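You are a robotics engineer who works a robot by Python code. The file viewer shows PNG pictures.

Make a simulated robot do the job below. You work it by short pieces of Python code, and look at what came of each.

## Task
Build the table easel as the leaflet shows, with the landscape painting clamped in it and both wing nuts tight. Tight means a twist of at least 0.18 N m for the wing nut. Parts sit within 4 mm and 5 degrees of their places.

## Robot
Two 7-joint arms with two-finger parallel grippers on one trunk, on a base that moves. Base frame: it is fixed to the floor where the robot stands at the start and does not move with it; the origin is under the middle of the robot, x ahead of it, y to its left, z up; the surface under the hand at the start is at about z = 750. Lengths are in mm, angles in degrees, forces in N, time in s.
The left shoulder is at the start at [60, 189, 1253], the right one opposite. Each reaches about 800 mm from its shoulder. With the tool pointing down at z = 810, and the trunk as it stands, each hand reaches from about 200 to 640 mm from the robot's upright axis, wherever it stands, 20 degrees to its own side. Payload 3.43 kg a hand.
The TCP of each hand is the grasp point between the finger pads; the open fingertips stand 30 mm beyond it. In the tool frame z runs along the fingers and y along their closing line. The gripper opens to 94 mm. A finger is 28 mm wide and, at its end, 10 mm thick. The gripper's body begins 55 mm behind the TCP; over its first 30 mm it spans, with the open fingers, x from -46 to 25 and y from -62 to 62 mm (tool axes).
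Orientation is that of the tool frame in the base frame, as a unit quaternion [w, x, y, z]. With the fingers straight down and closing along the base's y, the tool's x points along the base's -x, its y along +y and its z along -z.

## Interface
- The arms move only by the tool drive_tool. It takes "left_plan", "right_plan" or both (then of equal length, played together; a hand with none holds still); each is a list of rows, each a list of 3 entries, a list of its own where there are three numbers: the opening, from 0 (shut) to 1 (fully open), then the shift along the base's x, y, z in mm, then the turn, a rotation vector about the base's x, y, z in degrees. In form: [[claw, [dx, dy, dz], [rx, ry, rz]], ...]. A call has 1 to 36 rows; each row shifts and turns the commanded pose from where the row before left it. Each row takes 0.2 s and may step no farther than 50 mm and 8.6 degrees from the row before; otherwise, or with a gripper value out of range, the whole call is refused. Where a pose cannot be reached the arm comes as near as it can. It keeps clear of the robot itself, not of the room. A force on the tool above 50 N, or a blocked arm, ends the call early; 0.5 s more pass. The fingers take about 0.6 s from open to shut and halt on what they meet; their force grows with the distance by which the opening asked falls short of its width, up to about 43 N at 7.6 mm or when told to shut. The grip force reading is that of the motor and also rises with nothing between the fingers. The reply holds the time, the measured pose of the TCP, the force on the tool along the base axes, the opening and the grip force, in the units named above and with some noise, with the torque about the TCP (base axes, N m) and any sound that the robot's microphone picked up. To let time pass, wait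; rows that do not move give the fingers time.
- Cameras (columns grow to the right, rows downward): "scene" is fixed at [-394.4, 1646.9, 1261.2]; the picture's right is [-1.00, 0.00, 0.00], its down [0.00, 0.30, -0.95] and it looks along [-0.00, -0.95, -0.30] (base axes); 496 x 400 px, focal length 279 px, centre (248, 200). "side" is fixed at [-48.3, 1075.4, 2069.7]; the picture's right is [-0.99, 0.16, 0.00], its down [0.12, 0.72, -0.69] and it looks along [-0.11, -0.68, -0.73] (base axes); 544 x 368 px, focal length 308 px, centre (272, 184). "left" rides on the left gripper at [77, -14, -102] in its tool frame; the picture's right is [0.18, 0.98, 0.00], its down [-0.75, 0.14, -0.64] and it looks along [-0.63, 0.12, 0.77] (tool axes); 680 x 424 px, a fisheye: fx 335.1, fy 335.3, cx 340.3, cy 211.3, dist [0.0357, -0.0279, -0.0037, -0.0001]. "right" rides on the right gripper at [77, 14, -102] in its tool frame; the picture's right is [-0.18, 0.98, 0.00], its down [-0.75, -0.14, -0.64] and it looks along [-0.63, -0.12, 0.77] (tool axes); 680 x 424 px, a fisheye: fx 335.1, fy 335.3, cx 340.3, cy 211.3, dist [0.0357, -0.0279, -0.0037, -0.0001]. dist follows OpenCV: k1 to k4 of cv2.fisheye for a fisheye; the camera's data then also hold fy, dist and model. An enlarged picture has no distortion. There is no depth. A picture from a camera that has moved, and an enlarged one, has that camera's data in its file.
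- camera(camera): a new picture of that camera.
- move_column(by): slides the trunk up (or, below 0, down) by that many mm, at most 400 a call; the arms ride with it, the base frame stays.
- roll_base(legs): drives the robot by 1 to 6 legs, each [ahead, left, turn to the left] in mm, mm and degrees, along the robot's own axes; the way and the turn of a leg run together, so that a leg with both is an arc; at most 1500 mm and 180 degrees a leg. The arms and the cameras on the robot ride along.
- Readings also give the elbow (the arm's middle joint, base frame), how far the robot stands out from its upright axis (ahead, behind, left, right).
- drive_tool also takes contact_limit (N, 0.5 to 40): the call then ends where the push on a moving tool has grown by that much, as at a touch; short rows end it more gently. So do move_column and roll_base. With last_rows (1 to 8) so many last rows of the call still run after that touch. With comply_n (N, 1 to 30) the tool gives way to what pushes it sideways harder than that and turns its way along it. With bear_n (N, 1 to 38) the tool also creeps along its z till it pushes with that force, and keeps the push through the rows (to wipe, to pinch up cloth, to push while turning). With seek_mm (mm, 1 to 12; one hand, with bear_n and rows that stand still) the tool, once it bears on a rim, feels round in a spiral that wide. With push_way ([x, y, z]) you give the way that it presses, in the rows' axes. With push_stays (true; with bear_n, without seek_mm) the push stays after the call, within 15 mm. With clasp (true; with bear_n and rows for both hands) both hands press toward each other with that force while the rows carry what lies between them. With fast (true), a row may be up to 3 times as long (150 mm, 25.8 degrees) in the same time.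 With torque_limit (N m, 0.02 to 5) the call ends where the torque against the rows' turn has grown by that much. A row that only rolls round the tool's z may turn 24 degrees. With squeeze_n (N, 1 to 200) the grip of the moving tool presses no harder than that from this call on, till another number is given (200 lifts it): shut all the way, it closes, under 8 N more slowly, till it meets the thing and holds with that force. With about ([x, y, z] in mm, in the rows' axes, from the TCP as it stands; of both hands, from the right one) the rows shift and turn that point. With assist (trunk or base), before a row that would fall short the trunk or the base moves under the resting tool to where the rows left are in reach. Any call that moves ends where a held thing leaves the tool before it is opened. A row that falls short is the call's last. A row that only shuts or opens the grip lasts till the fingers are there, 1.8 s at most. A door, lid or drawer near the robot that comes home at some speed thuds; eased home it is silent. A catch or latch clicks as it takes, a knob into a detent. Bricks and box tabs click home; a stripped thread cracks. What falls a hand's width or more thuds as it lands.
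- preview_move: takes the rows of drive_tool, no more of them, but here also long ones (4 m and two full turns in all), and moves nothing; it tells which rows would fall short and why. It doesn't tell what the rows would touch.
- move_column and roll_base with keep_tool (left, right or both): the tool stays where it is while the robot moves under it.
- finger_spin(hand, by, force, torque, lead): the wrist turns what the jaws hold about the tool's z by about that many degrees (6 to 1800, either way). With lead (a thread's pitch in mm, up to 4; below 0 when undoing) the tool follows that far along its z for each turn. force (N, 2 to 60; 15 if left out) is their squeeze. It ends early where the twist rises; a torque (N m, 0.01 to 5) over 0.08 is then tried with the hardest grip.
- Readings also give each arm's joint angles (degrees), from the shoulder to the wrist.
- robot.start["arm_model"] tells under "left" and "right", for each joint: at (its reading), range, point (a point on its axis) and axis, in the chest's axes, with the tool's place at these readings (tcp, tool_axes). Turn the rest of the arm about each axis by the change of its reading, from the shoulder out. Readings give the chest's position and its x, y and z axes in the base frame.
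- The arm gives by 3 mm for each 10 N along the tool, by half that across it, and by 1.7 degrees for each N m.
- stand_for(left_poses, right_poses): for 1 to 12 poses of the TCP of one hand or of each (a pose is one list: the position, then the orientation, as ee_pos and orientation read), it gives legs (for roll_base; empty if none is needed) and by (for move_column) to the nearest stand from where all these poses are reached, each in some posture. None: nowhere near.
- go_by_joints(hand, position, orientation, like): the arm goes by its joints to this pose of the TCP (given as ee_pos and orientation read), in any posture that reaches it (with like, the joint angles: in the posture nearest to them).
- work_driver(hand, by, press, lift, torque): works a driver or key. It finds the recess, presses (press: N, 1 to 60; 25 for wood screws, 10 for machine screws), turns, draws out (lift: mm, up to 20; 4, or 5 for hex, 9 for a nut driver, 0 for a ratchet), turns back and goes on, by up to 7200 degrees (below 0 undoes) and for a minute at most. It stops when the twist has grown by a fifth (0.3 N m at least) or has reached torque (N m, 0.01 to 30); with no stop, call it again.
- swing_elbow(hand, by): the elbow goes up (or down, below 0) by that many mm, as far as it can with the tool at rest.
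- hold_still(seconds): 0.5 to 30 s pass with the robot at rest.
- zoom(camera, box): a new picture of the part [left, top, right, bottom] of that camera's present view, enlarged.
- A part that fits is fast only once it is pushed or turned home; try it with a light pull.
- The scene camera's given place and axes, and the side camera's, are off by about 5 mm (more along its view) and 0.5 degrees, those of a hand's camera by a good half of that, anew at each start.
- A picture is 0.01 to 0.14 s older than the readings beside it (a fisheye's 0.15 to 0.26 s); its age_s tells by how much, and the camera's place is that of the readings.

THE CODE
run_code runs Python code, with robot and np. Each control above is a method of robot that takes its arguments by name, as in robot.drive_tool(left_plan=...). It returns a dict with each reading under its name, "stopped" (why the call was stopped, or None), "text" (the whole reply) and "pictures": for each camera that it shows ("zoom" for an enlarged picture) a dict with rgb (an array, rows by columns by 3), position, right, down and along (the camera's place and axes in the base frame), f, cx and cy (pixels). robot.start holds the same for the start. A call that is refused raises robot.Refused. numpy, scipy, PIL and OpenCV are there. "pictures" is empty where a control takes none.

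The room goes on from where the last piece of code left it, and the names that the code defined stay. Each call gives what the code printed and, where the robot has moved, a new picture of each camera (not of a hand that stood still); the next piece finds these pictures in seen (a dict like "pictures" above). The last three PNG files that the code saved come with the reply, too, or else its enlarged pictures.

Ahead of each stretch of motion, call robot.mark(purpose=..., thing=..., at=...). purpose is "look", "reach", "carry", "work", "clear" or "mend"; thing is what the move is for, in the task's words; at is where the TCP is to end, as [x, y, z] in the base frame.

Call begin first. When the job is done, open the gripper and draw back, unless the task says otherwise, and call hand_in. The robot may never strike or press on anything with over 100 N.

Request:
begin()

```text
The code runs in /workdir/runs/start0.
time: 0.0
left_ee_pos: [469.0, 4.5, 1058.4]
left_orientation: [-0.001, 0.0, 1.0, 0.0]
left_contact_force: [-0.6, 0.1, 0.5]
left_torque: [0.02, 0.04, 0.03]
left_opening: 93.8
left_grasp_force: 0.0
left_joint angles: [-24.3, 43.7, 2.8, 94.5, 0.0, 38.9, 24.3]
left_elbow: [286.4, 85.5, 1452.4]
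right_ee_pos: [318.7, -264.6, 1010.2]
right_orientation: [-0.001, 0.0, 1.0, 0.0]
right_contact_force: [0.0, 1.2, 0.3]
right_torque: [-0.04, -0.02, 0.01]
right_opening: 94.0
right_grasp_force: 0.1
right_joint angles: [16.2, 7.6, 48.2, 110.9, 0.0, 13.2, -16.2]
right_elbow: [225.0, -236.4, 1470.3]
trunk travel left (down, up): [-825.0, 165.0]
robot x, y, heading: [2.7, 0.8, -0.2]
stands out: [521.0, 230.0, 275.0, 326.0]
chest position: [1.5, -1.0, 1252.5]
chest axes: [[1.0, 0.0, -0.0016], [0.0, 1.0, 0.0008], [0.0016, -0.0008, 1.0]]
at 0 s; pictures: scene, right, left, side
```

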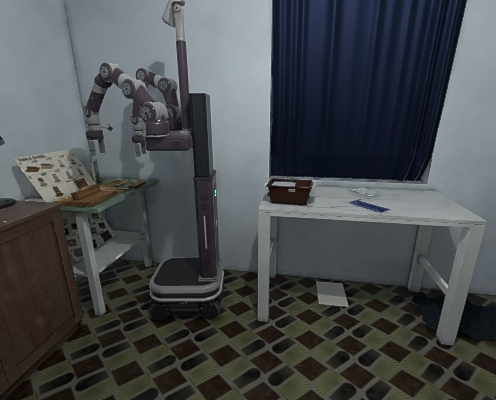

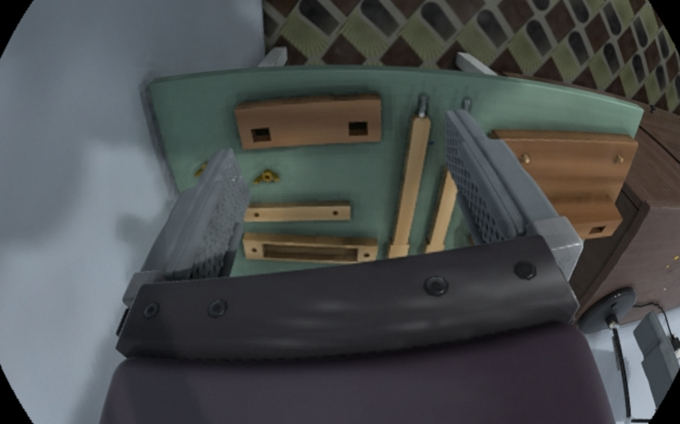

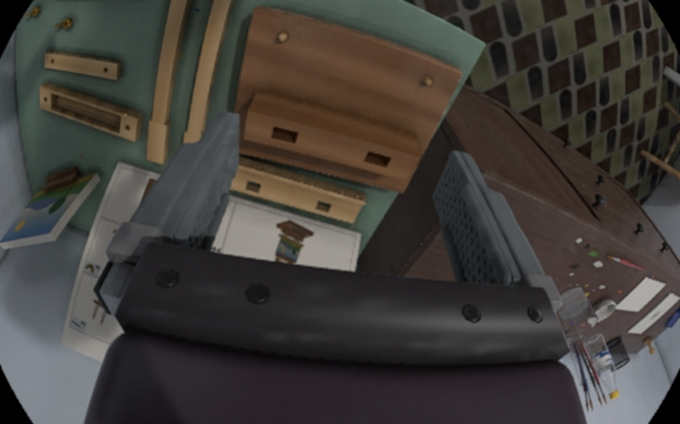

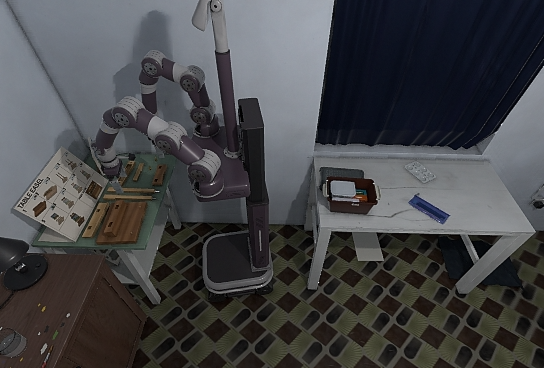

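```python
from PIL import Image
print(robot.start.keys())
print(robot.start['arm_model'])
for k,v in robot.start['pictures'].items():
    print(k,{a:(b if a!='rgb' else b.shape) for a,b in v.items()})
z1=robot.zoom(camera='side',box=[5,140,115,250])
z2=robot.zoom(camera='scene',box=[10,140,110,215])
z3=robot.zoom(camera='side',box=[70,140,180,255])
```

```text
dict_keys(['stopped', 'text', 'time', 'left_ee_pos', 'left_orientation', 'left_contact_force', 'left_torque', 'left_opening', 'left_grasp_force', 'left_joint angles', 'left_elbow', 'right_ee_pos', 'right_orientation', 'right_contact_force', 'right_torque', 'right_opening', 'right_grasp_force', 'right_joint angles', 'right_elbow', 'trunk travel left (down, up)', 'robot x, y, heading', 'stands out', 'chest position', 'chest axes', 'pictures', 'arm_model'])
{'left': {'at': [-24.28, 43.73, 2.84, 94.46, -0.02, 38.94, 24.3], 'range': [[-129.0, 129.0], [-18.0, 155.0], [-26.0, 95.0], [2.0, 147.0], [-164.0, 164.0], [-115.0, 55.0], [-172.0, 172.0]], 'point': [[58.2, 189.8, -99.7], [58.0, 189.8, 0.3], [157.9, 144.8, 115.3], [284.6, 87.7, 199.5], [358.8, 54.2, 154.2], [464.5, 6.5, 11.4], [464.7, 6.4, -58.6]], 'axis': [[-0.0016, 0.0008, 1.0], [0.4112, 0.9116, -0.0001], [0.4112, 0.9116, -0.0001], [0.4112, 0.9116, -0.0001], [-0.5746, 0.2592, 0.7763], [0.4115, 0.9114, 0.0002], [-0.0022, 0.0008, 1.0]], 'slides': [False, False, False, False, False, False, False], 'tcp': [465.0, 6.3, -193.6], 'tool_axes': [[-1.0, 0.0, -0.0022], [0.0, 1.0, -0.0008], [0.0022, -0.0008, -1.0]]}, 'right': {'at': [16.23, 7.64, 48.24, 110.91, 0.01, 13.19, -16.24], 'range': [[-129.0, 129.0], [-18.0, 155.0], [-26.0, 95.0], [2.0, 147.0], [-164.0, 164.0], [-115.0, 55.0], [-172.0, 172.0]], 'point': [[58.2, -187.9, -99.4], [58.0, -187.8, 0.6], [78.0, -193.6, 158.0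], [222.8, -235.7, 218.6], [274.3, -250.7, 142.4], [315.0, -262.6, -36.6], [315.1, -262.7, -106.6]], 'axis': [[0.0016, -0.0008, -1.0], [0.2795, 0.9602, -0.0003], [0.2795, 0.9602, -0.0003], [0.2795, 0.9602, -0.0003], [0.221, -0.0647, -0.9731], [0.2796, 0.9601, -0.0003], [0.0019, -0.0009, -1.0]], 'slides': [False, False, False, False, False, False, False], 'tcp': [315.4, -262.8, -241.6], 'tool_axes': [[-1.0, -0.0001, -0.0019], [-0.0001, 1.0, -0.0009], [0.0019, -0.0009, -1.0]]}}
scene {'position': array([-394.4, 1646.9, 1261.2]), 'right': array([-1.    ,  0.0042,  0.    ]), 'down': array([ 0.0013,  0.3037, -0.9528]), 'along': array([-0.004 , -0.9528, -0.3037]), 'f': 279.3, 'cx': 248.0, 'cy': 200.0, 'age_s': 0.089, 'rgb': (400, 496, 3)}
right {'position': array([ 241.2, -249.8, 1110.7]), 'right': array([0.1841, 0.9829, 0.0021]), 'down': array([ 0.7539, -0.1426,  0.6413]), 'along': array([ 0.6307, -0.1165, -0.7673]), 'f': 335.1, 'cx': 340.3, 'cy': 211.3, 'fy': 335.3, 'dist': array([ 0.0357, -0.0279, -0.0037, -0.0001]), 'model': 'fisheye', 'age_s': 0.198, 'rgb': (424, 680, 3)}
left {'position': array([ 390.8,  -10.6, 1159.1]), 'right': array([-1.859e-01,  9.826e-01,  9.000e-04]), 'down': array([0.7541, 0.1421, 0.6412]), 'along': array([ 0.6299,  0.1199, -0.7674]), 'f': 335.1, 'cx': 340.3, 'cy': 211.3, 'fy': 335.3, 'dist': array([ 0.0357, -0.0279, -0.0037, -0.0001]), 'model': 'fisheye', 'age_s': 0.22, 'rgb': (424, 680, 3)}
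side {'position': array([ -48.3, 1075.4, 2069.7]), 'right': array([-0.9866,  0.1632,  0.    ]), 'down': array([ 0.1186,  0.7172, -0.6867]), 'along': array([-0.112 , -0.6775, -0.727 ]), 'f': 307.9, 'cx': 272.0, 'cy': 184.0, 'age_s': 0.112, 'rgb': (368, 544, 3)}
at 0 s; pictures: 002_zoom.png, 003_zoom.png, 004_zoom.png
```

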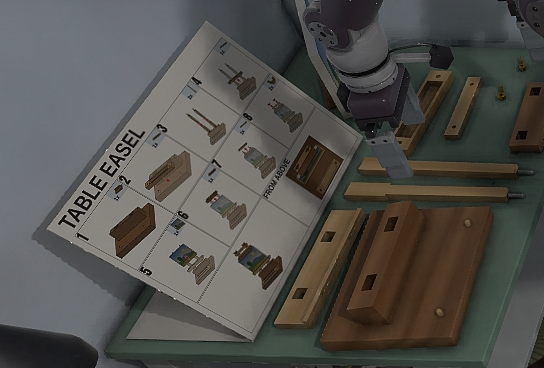

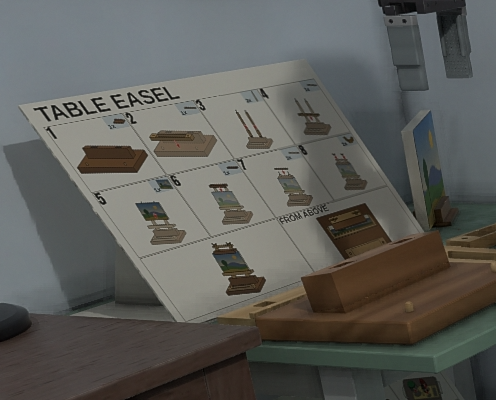

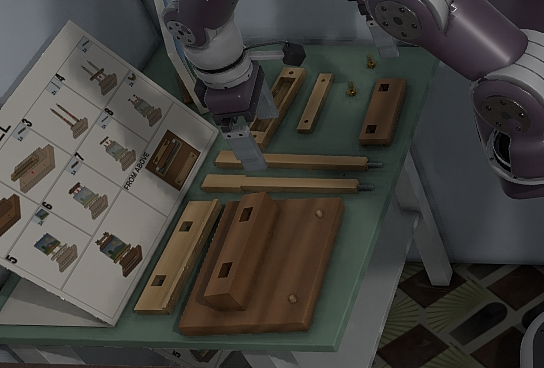

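```python
import cv2
def Z(cam,box):
    r=robot.zoom(camera=cam,box=box); return r['pictures']['zoom']
a=Z('side',[15,175,75,235]); b=Z('side',[40,148,100,208])
c=Z('scene',[18,153,58,193]); d=Z('scene',[45,150,85,190])
for n,p in zip('abcd',[a,b,c,d]):
    print(p['rgb'].shape,p['f'],p['cx'],p['cy'])
def up(p,s=2): return cv2.resize(p['rgb'],None,fx=s,fy=s,interpolation=cv2.INTER_CUBIC)
Image.fromarray(np.hstack([up(a),up(b)])).save('s1.png')
Image.fromarray(np.hstack([up(c),up(d)])).save('s2.png')
```

```text
(368, 544, 3) 1888.2 1664.3 55.2
(368, 544, 3) 1888.2 1510.9 220.8
(400, 496, 3) 2793.4 2348.0 470.0
(400, 496, 3) 2793.4 2078.0 500.0
at 0 s; pictures: s2.png
```

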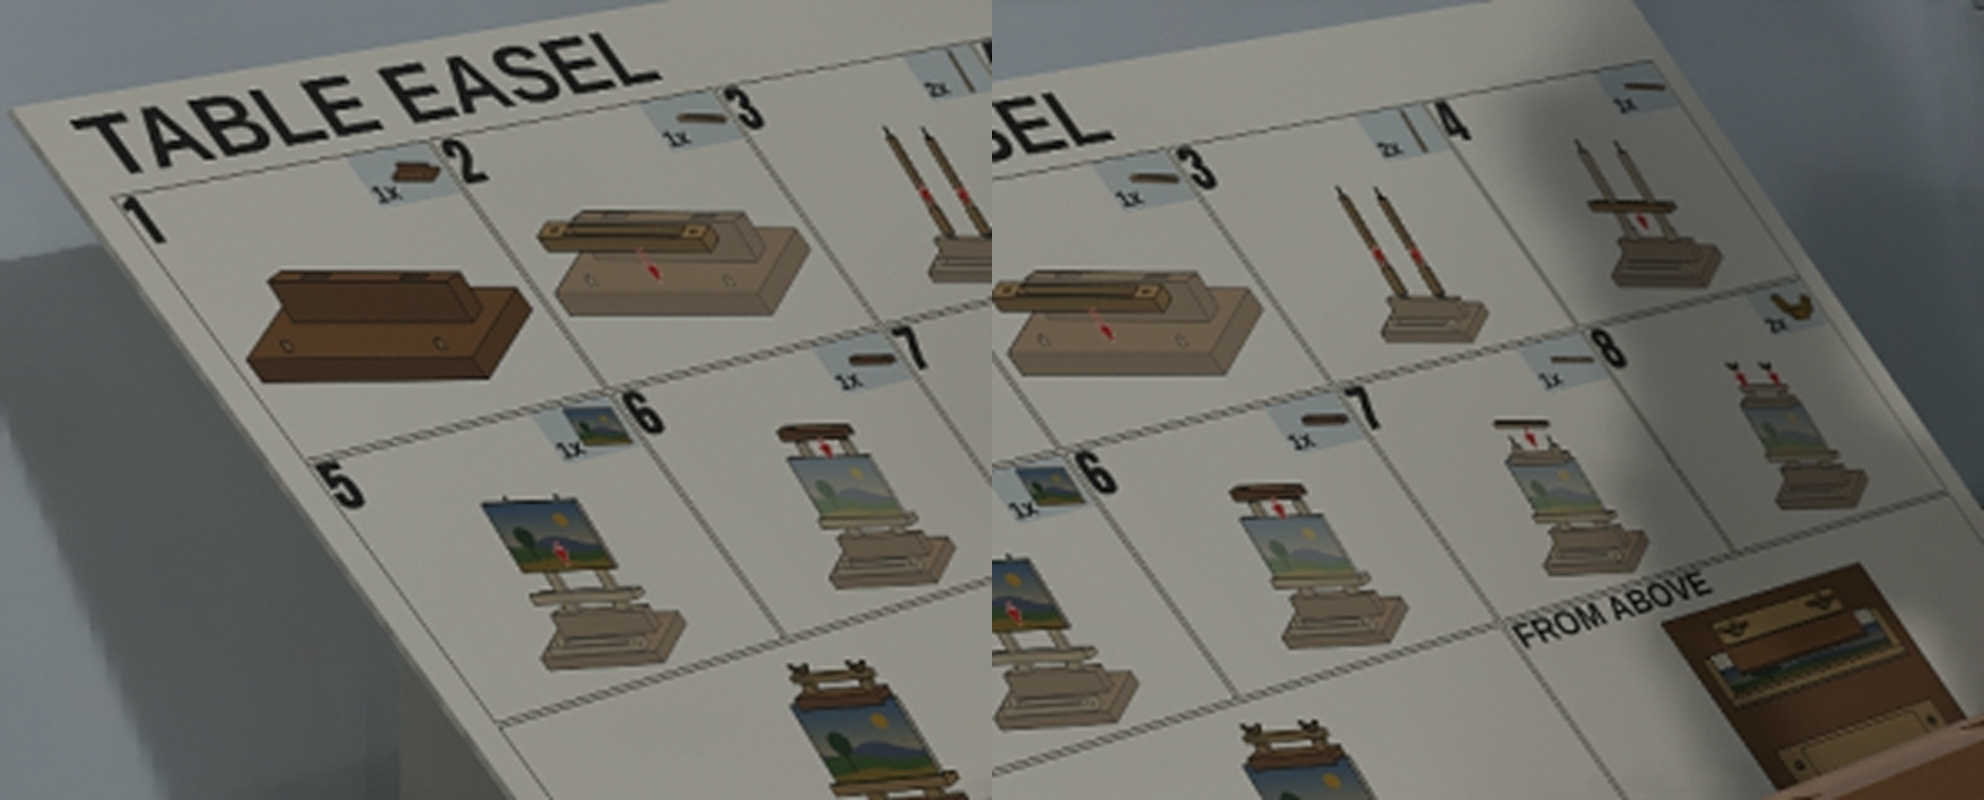

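```python
def ray(p,u,v):
    if p.get('model')=='fisheye':
        K=np.array([[p['f'],0,p['cx']],[0,p['fy'],p['cy']],[0,0,1]])
        x=(u-p['cx'])/p['f']; y=(v-p['cy'])/p['fy']; td=np.hypot(x,y); th=td
        k=p['dist']
        for i in range(20):
            th=td/(1+k[0]*th**2+k[1]*th**4+k[2]*th**6+k[3]*th**8)
        s=np.sin(th)/max(td,1e-9)
        d=np.array([x*s,y*s,np.cos(th)])
    else:
        d=np.array([(u-p['cx'])/p['f'],(v-p['cy'])/p['f'],1.0])
    w=d[0]*p['right']+d[1]*p['down']+d[2]*p['along']
    return w/np.linalg.norm(w)
def proj(p,P):
    P=np.asarray(P,float); d=P-p['position']
    x=d@p['right']; y=d@p['down']; z=d@p['along']
    if p.get('model')=='fisheye':
        r=np.hypot(x,y); th=np.arctan2(r,z); k=p['dist']
        td=th*(1+k[0]*th**2+k[1]*th**4+k[2]*th**6+k[3]*th**8)
        s=td/np.maximum(r,1e-9)
        return np.stack([p['cx']+p['f']*x*s,p['cy']+p['fy']*y*s],-1)
    return np.stack([p['cx']+p['f']*x/z,p['cy']+p['f']*y/z],-1)
def onz(p,u,v,z):
    d=ray(p,u,v); return p['position']+d*(z-p['position'][2])/d[2]
def tri(obs):
    A=np.zeros((3,3));b=np.zeros(3)
    for p,u,v in obs:
        d=ray(p,u,v);M=np.eye(3)-np.outer(d,d);A+=M;b+=M@p['position']
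    X=np.linalg.solve(A,b)
    return X,[float(np.linalg.norm(np.cross(ray(p,u,v),X-p['position']))) for p,u,v in obs]
def planeview(p,O,U,V,w,h,s):
    uu,vv=np.meshgrid(np.arange(int(w*s))/s,np.arange(int(h*s))/s)
    P=np.asarray(O,float)+uu[...,None]*np.asarray(U,float)+vv[...,None]*np.asarray(V,float)
    m=proj(p,P).astype(np.float32)
    return cv2.remap(p['rgb'],m[...,0]-0.5,m[...,1]-0.5,cv2.INTER_CUBIC)
zs=z1['pictures']['zoom']; zc=z2['pictures']['zoom']
TL=tri([(zs,47,229),(zc,19,105)]); TR=tri([(zs,207,21),(zc,308,59)])
print(TL,TR)
BL=onz(zs,253,342,750); BR=onz(zs,363,138,750); print(BL,BR)
U=TR[0]-TL[0]; W=np.linalg.norm(U);U/=W; V=BL-TL[0]; V-=U*(V@U); H=np.linalg.norm(V); V/=H
print(W,H,U,V)
def mosaic(cam,boxes,s):
    out=None
    for bx in boxes:
        p=Z(cam,bx); im=planeview(p,TL[0]-10*U-10*V,U,V,W+20,H+20,s)
        out=im if out is None else np.where((out.sum(2)==0)[...,None]|(cv2.erode((out.sum(2)>0).astype(np.uint8),np.ones((9,9)))==0)[...,None],im,out)
    return out
m1=mosaic('side',[[5,185,95,246],[5,140,95,201]],4)
m2=mosaic('scene',[[12,145,94,211]],4)
Image.fromarray(np.clip(m1*1.5,0,255).astype(np.uint8)).save('l1.png');Image.fromarray(np.clip(m2*1.5,0,255).astype(np.uint8)).save('l2.png')
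```

```text
(array([ 941.59027113,   41.38148921, 1002.12154363]), [0.8305856558439415, 0.830585655843996]) (array([ 861.75535876, -383.31022365, 1000.12740186]), [0.13081343277682025, 0.13081343277702595])
[783.0685459   80.55672364 750.        ] [ 704.01978705 -335.32245721  750.        ]
432.13497984778354 300.2736961326162 [-0.18474531 -0.9827756  -0.00461463] [-0.53287747  0.10411513 -0.83976285]
at 0 s; pictures: l1.png, l2.png
```

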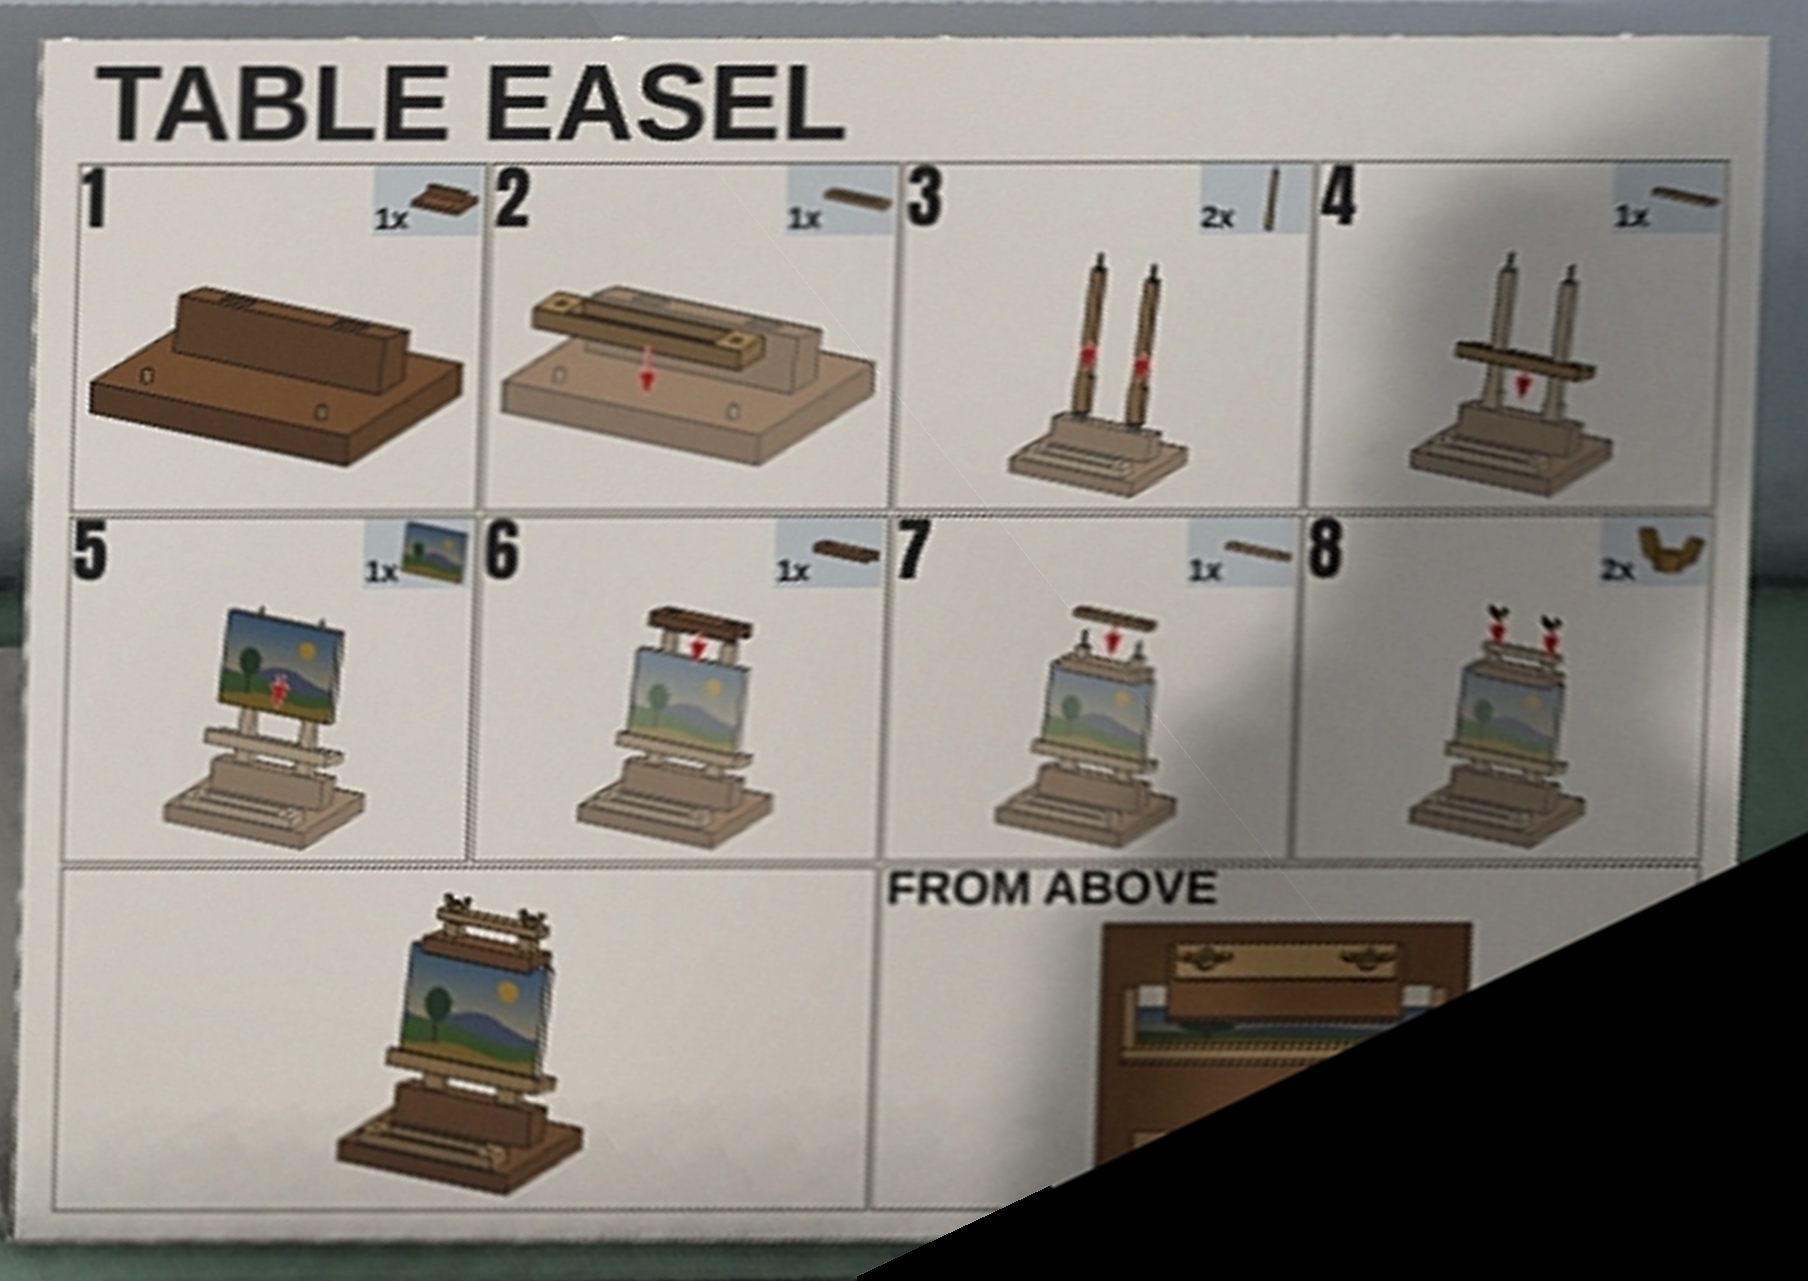

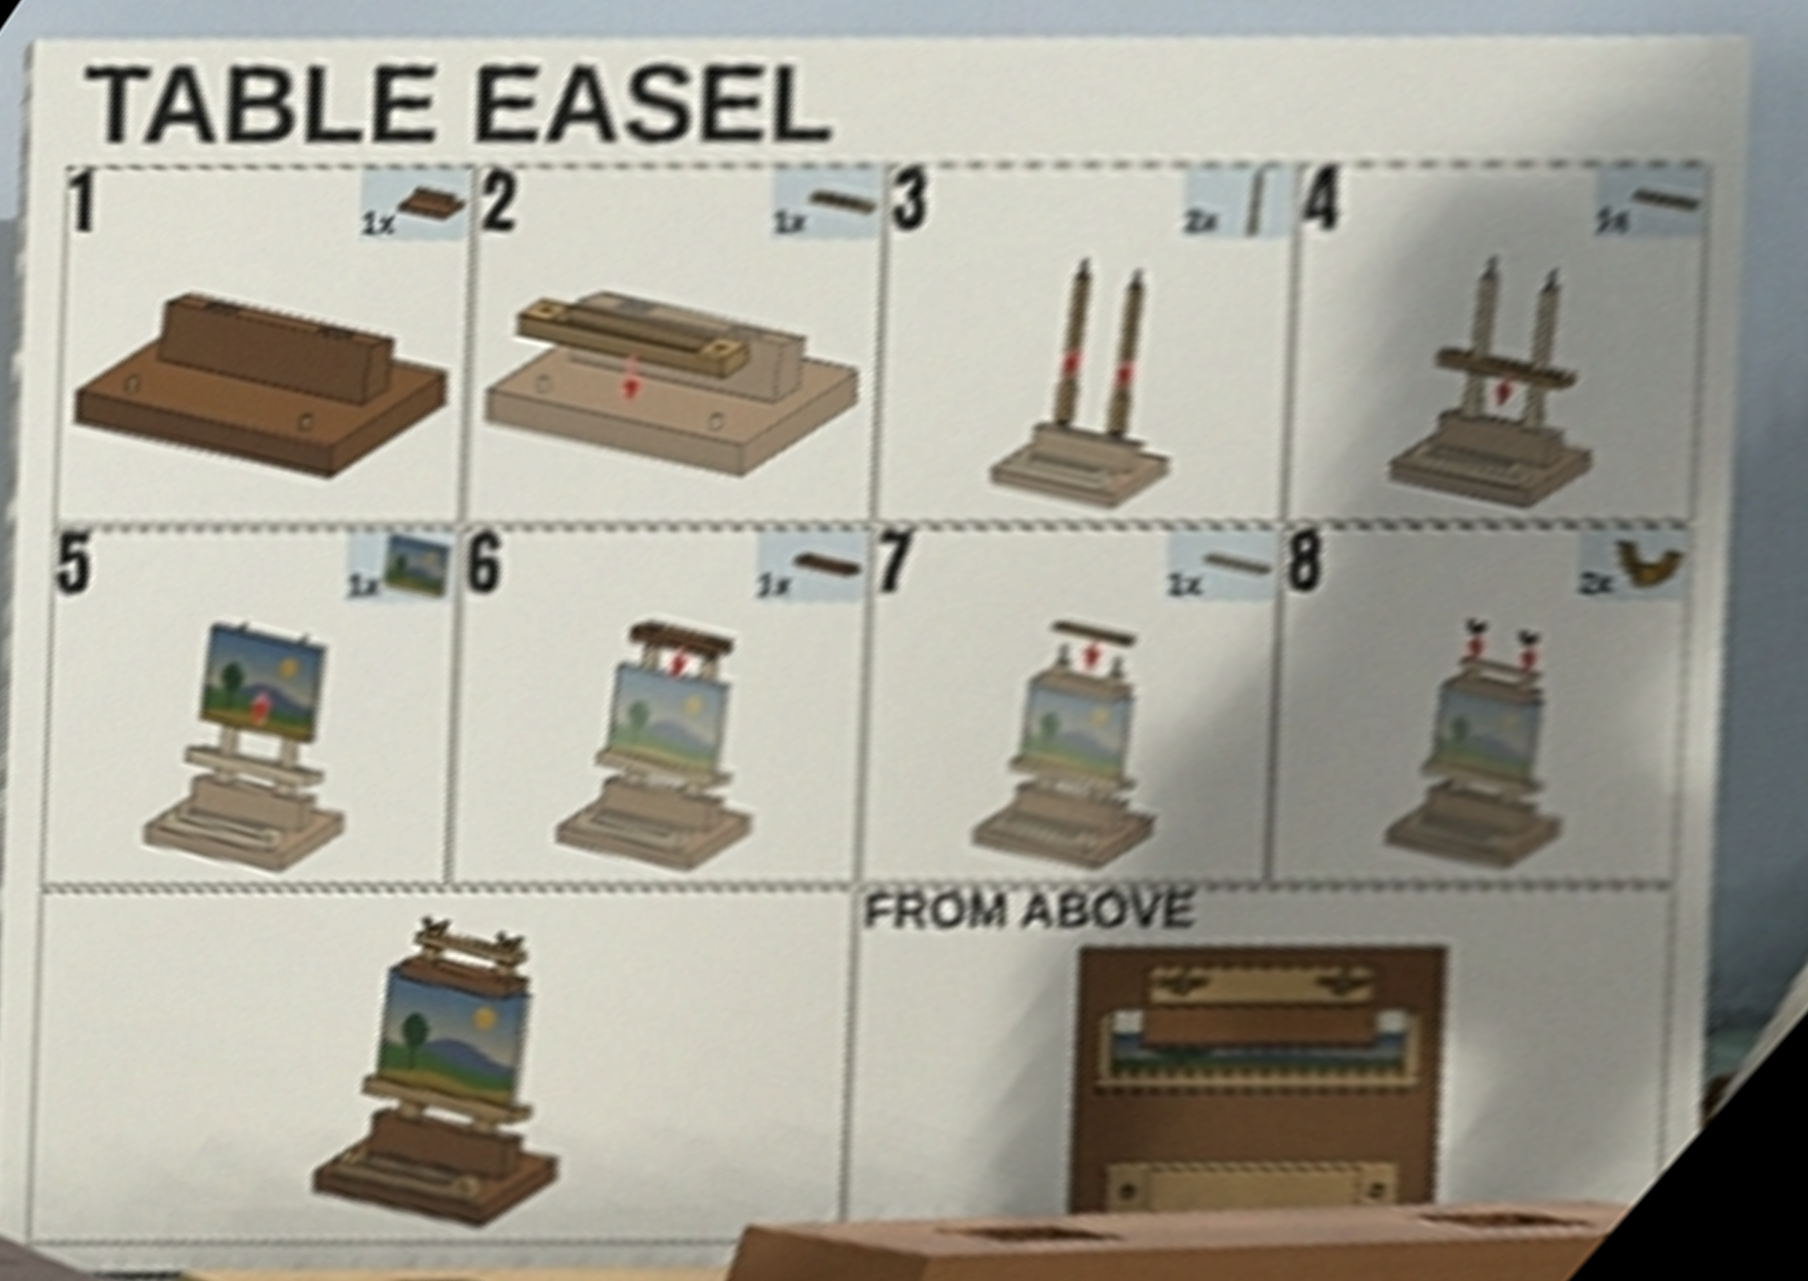

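```python
L0=robot.camera(camera='left')['pictures']['left']; R0=robot.camera(camera='right')['pictures']['right']
zl1=Z('left',[215,0,480,230]); zl2=Z('left',[20,0,250,180]); zl3=Z('left',[0,140,140,260])
for p in (zl1,zl2,zl3): print({a:(b if a!='rgb' else b.shape) for a,b in p.items()})
def save(name,*ims,s=2,g=1.3):
    ims=[cv2.resize(i['rgb'] if isinstance(i,dict) else i,None,fx=s,fy=s,interpolation=cv2.INTER_CUBIC) for i in ims]
    h=max(i.shape[0] for i in ims); ims=[np.pad(i,((0,h-i.shape[0]),(0,0),(0,0))) for i in ims]
    Image.fromarray(np.clip(np.hstack(ims)*g,0,255).astype(np.uint8)).save(name)
save('a.png',zl1);save('b.png',zl2);save('c.png',zl3)
```

```text
{'position': array([ 390.8,  -10.6, 1159.1]), 'right': array([-1.859e-01,  9.826e-01,  9.000e-04]), 'down': array([0.7541, 0.1421, 0.6412]), 'along': array([ 0.6299,  0.1199, -0.7674]), 'f': 705.6, 'cx': 318.9, 'cy': 591.9, 'age_s': 0.22, 'rgb': (680, 680, 3)}
{'position': array([ 390.8,  -10.6, 1159.1]), 'right': array([-1.859e-01,  9.826e-01,  9.000e-04]), 'down': array([0.7541, 0.1421, 0.6412]), 'along': array([ 0.6299,  0.1199, -0.7674]), 'f': 331.9, 'cx': 711.6, 'cy': 711.6, 'age_s': 0.22, 'rgb': (680, 680, 3)}
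{'position': array([ 390.8,  -10.6, 1159.1]), 'right': array([-1.859e-01,  9.826e-01,  9.000e-04]), 'down': array([0.7541, 0.1421, 0.6412]), 'along': array([ 0.6299,  0.1199, -0.7674]), 'f': 694.7, 'cx': 1147.6, 'cy': 379.2, 'age_s': 0.22, 'rgb': (680, 680, 3)}
at 0 s; pictures: a.png, b.png, c.png
```

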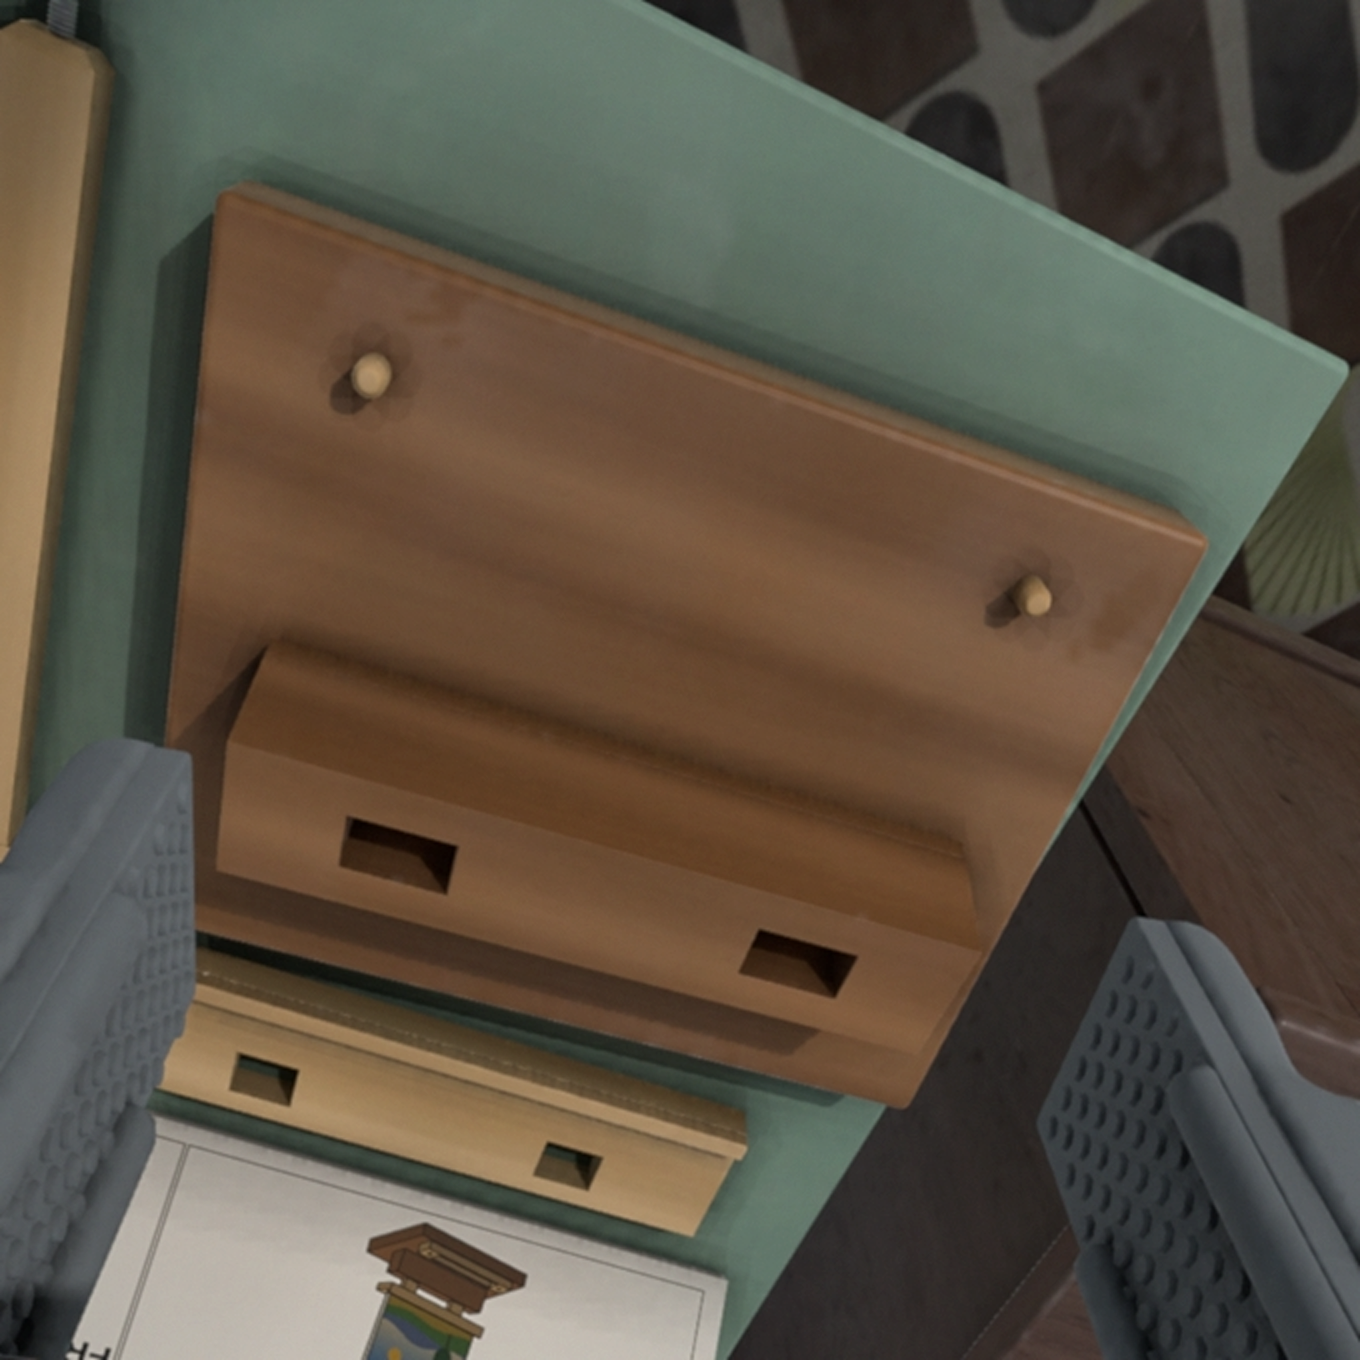

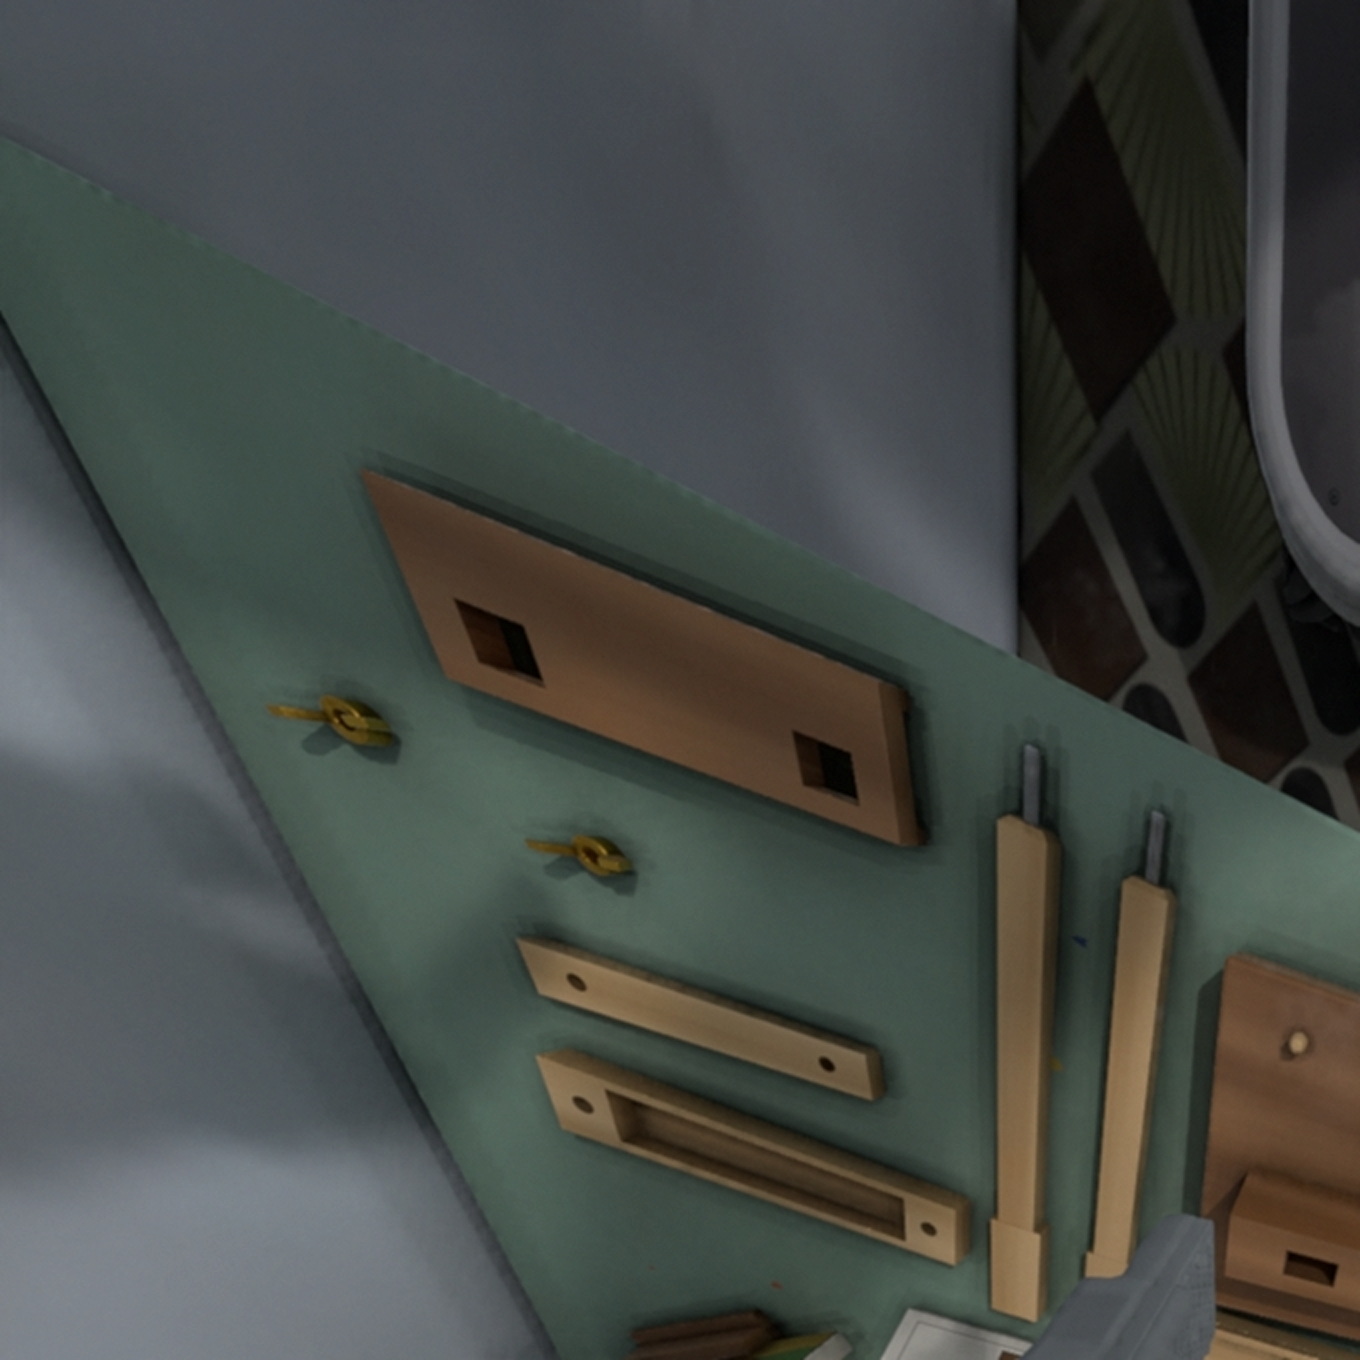

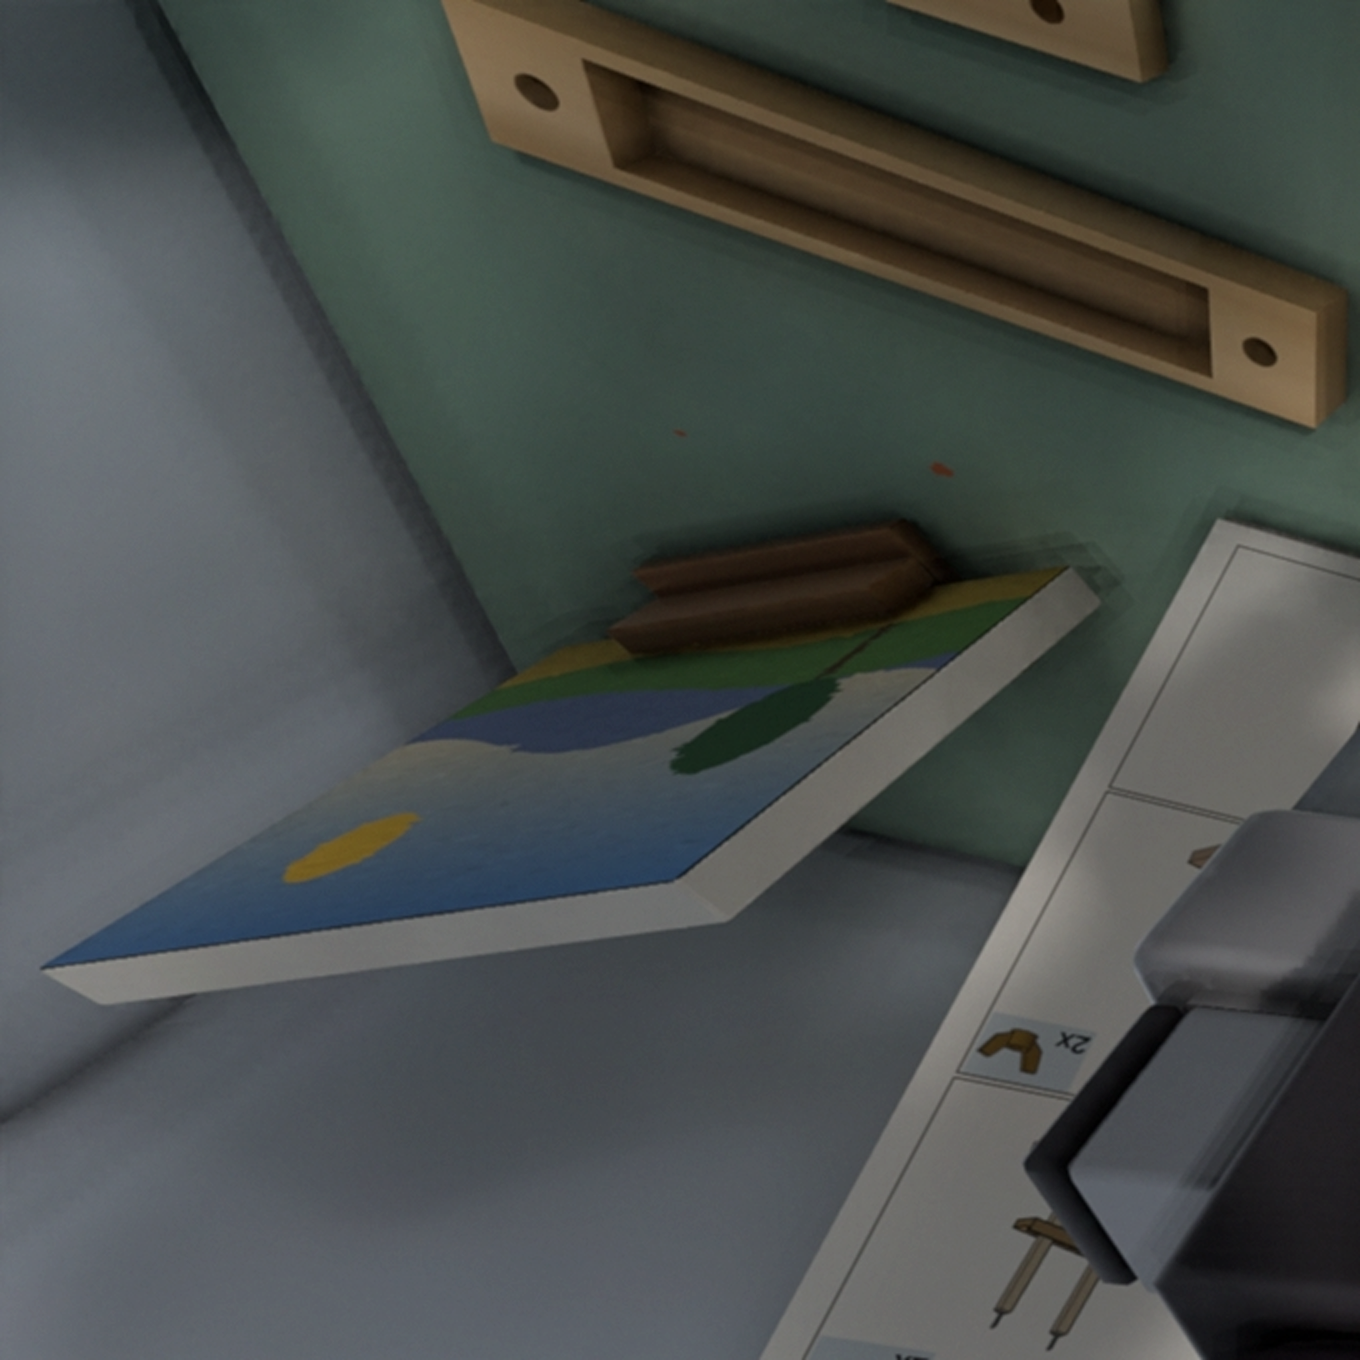

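```python
zr1=Z('right',[190,80,390,280]); zr2=Z('right',[360,80,530,270]); zr3=Z('right',[480,110,650,260])
save('a.png',zr1);save('b.png',zr2);save('c.png',zr3)
```

```text
at 0 s; pictures: a.png, b.png, c.png
```

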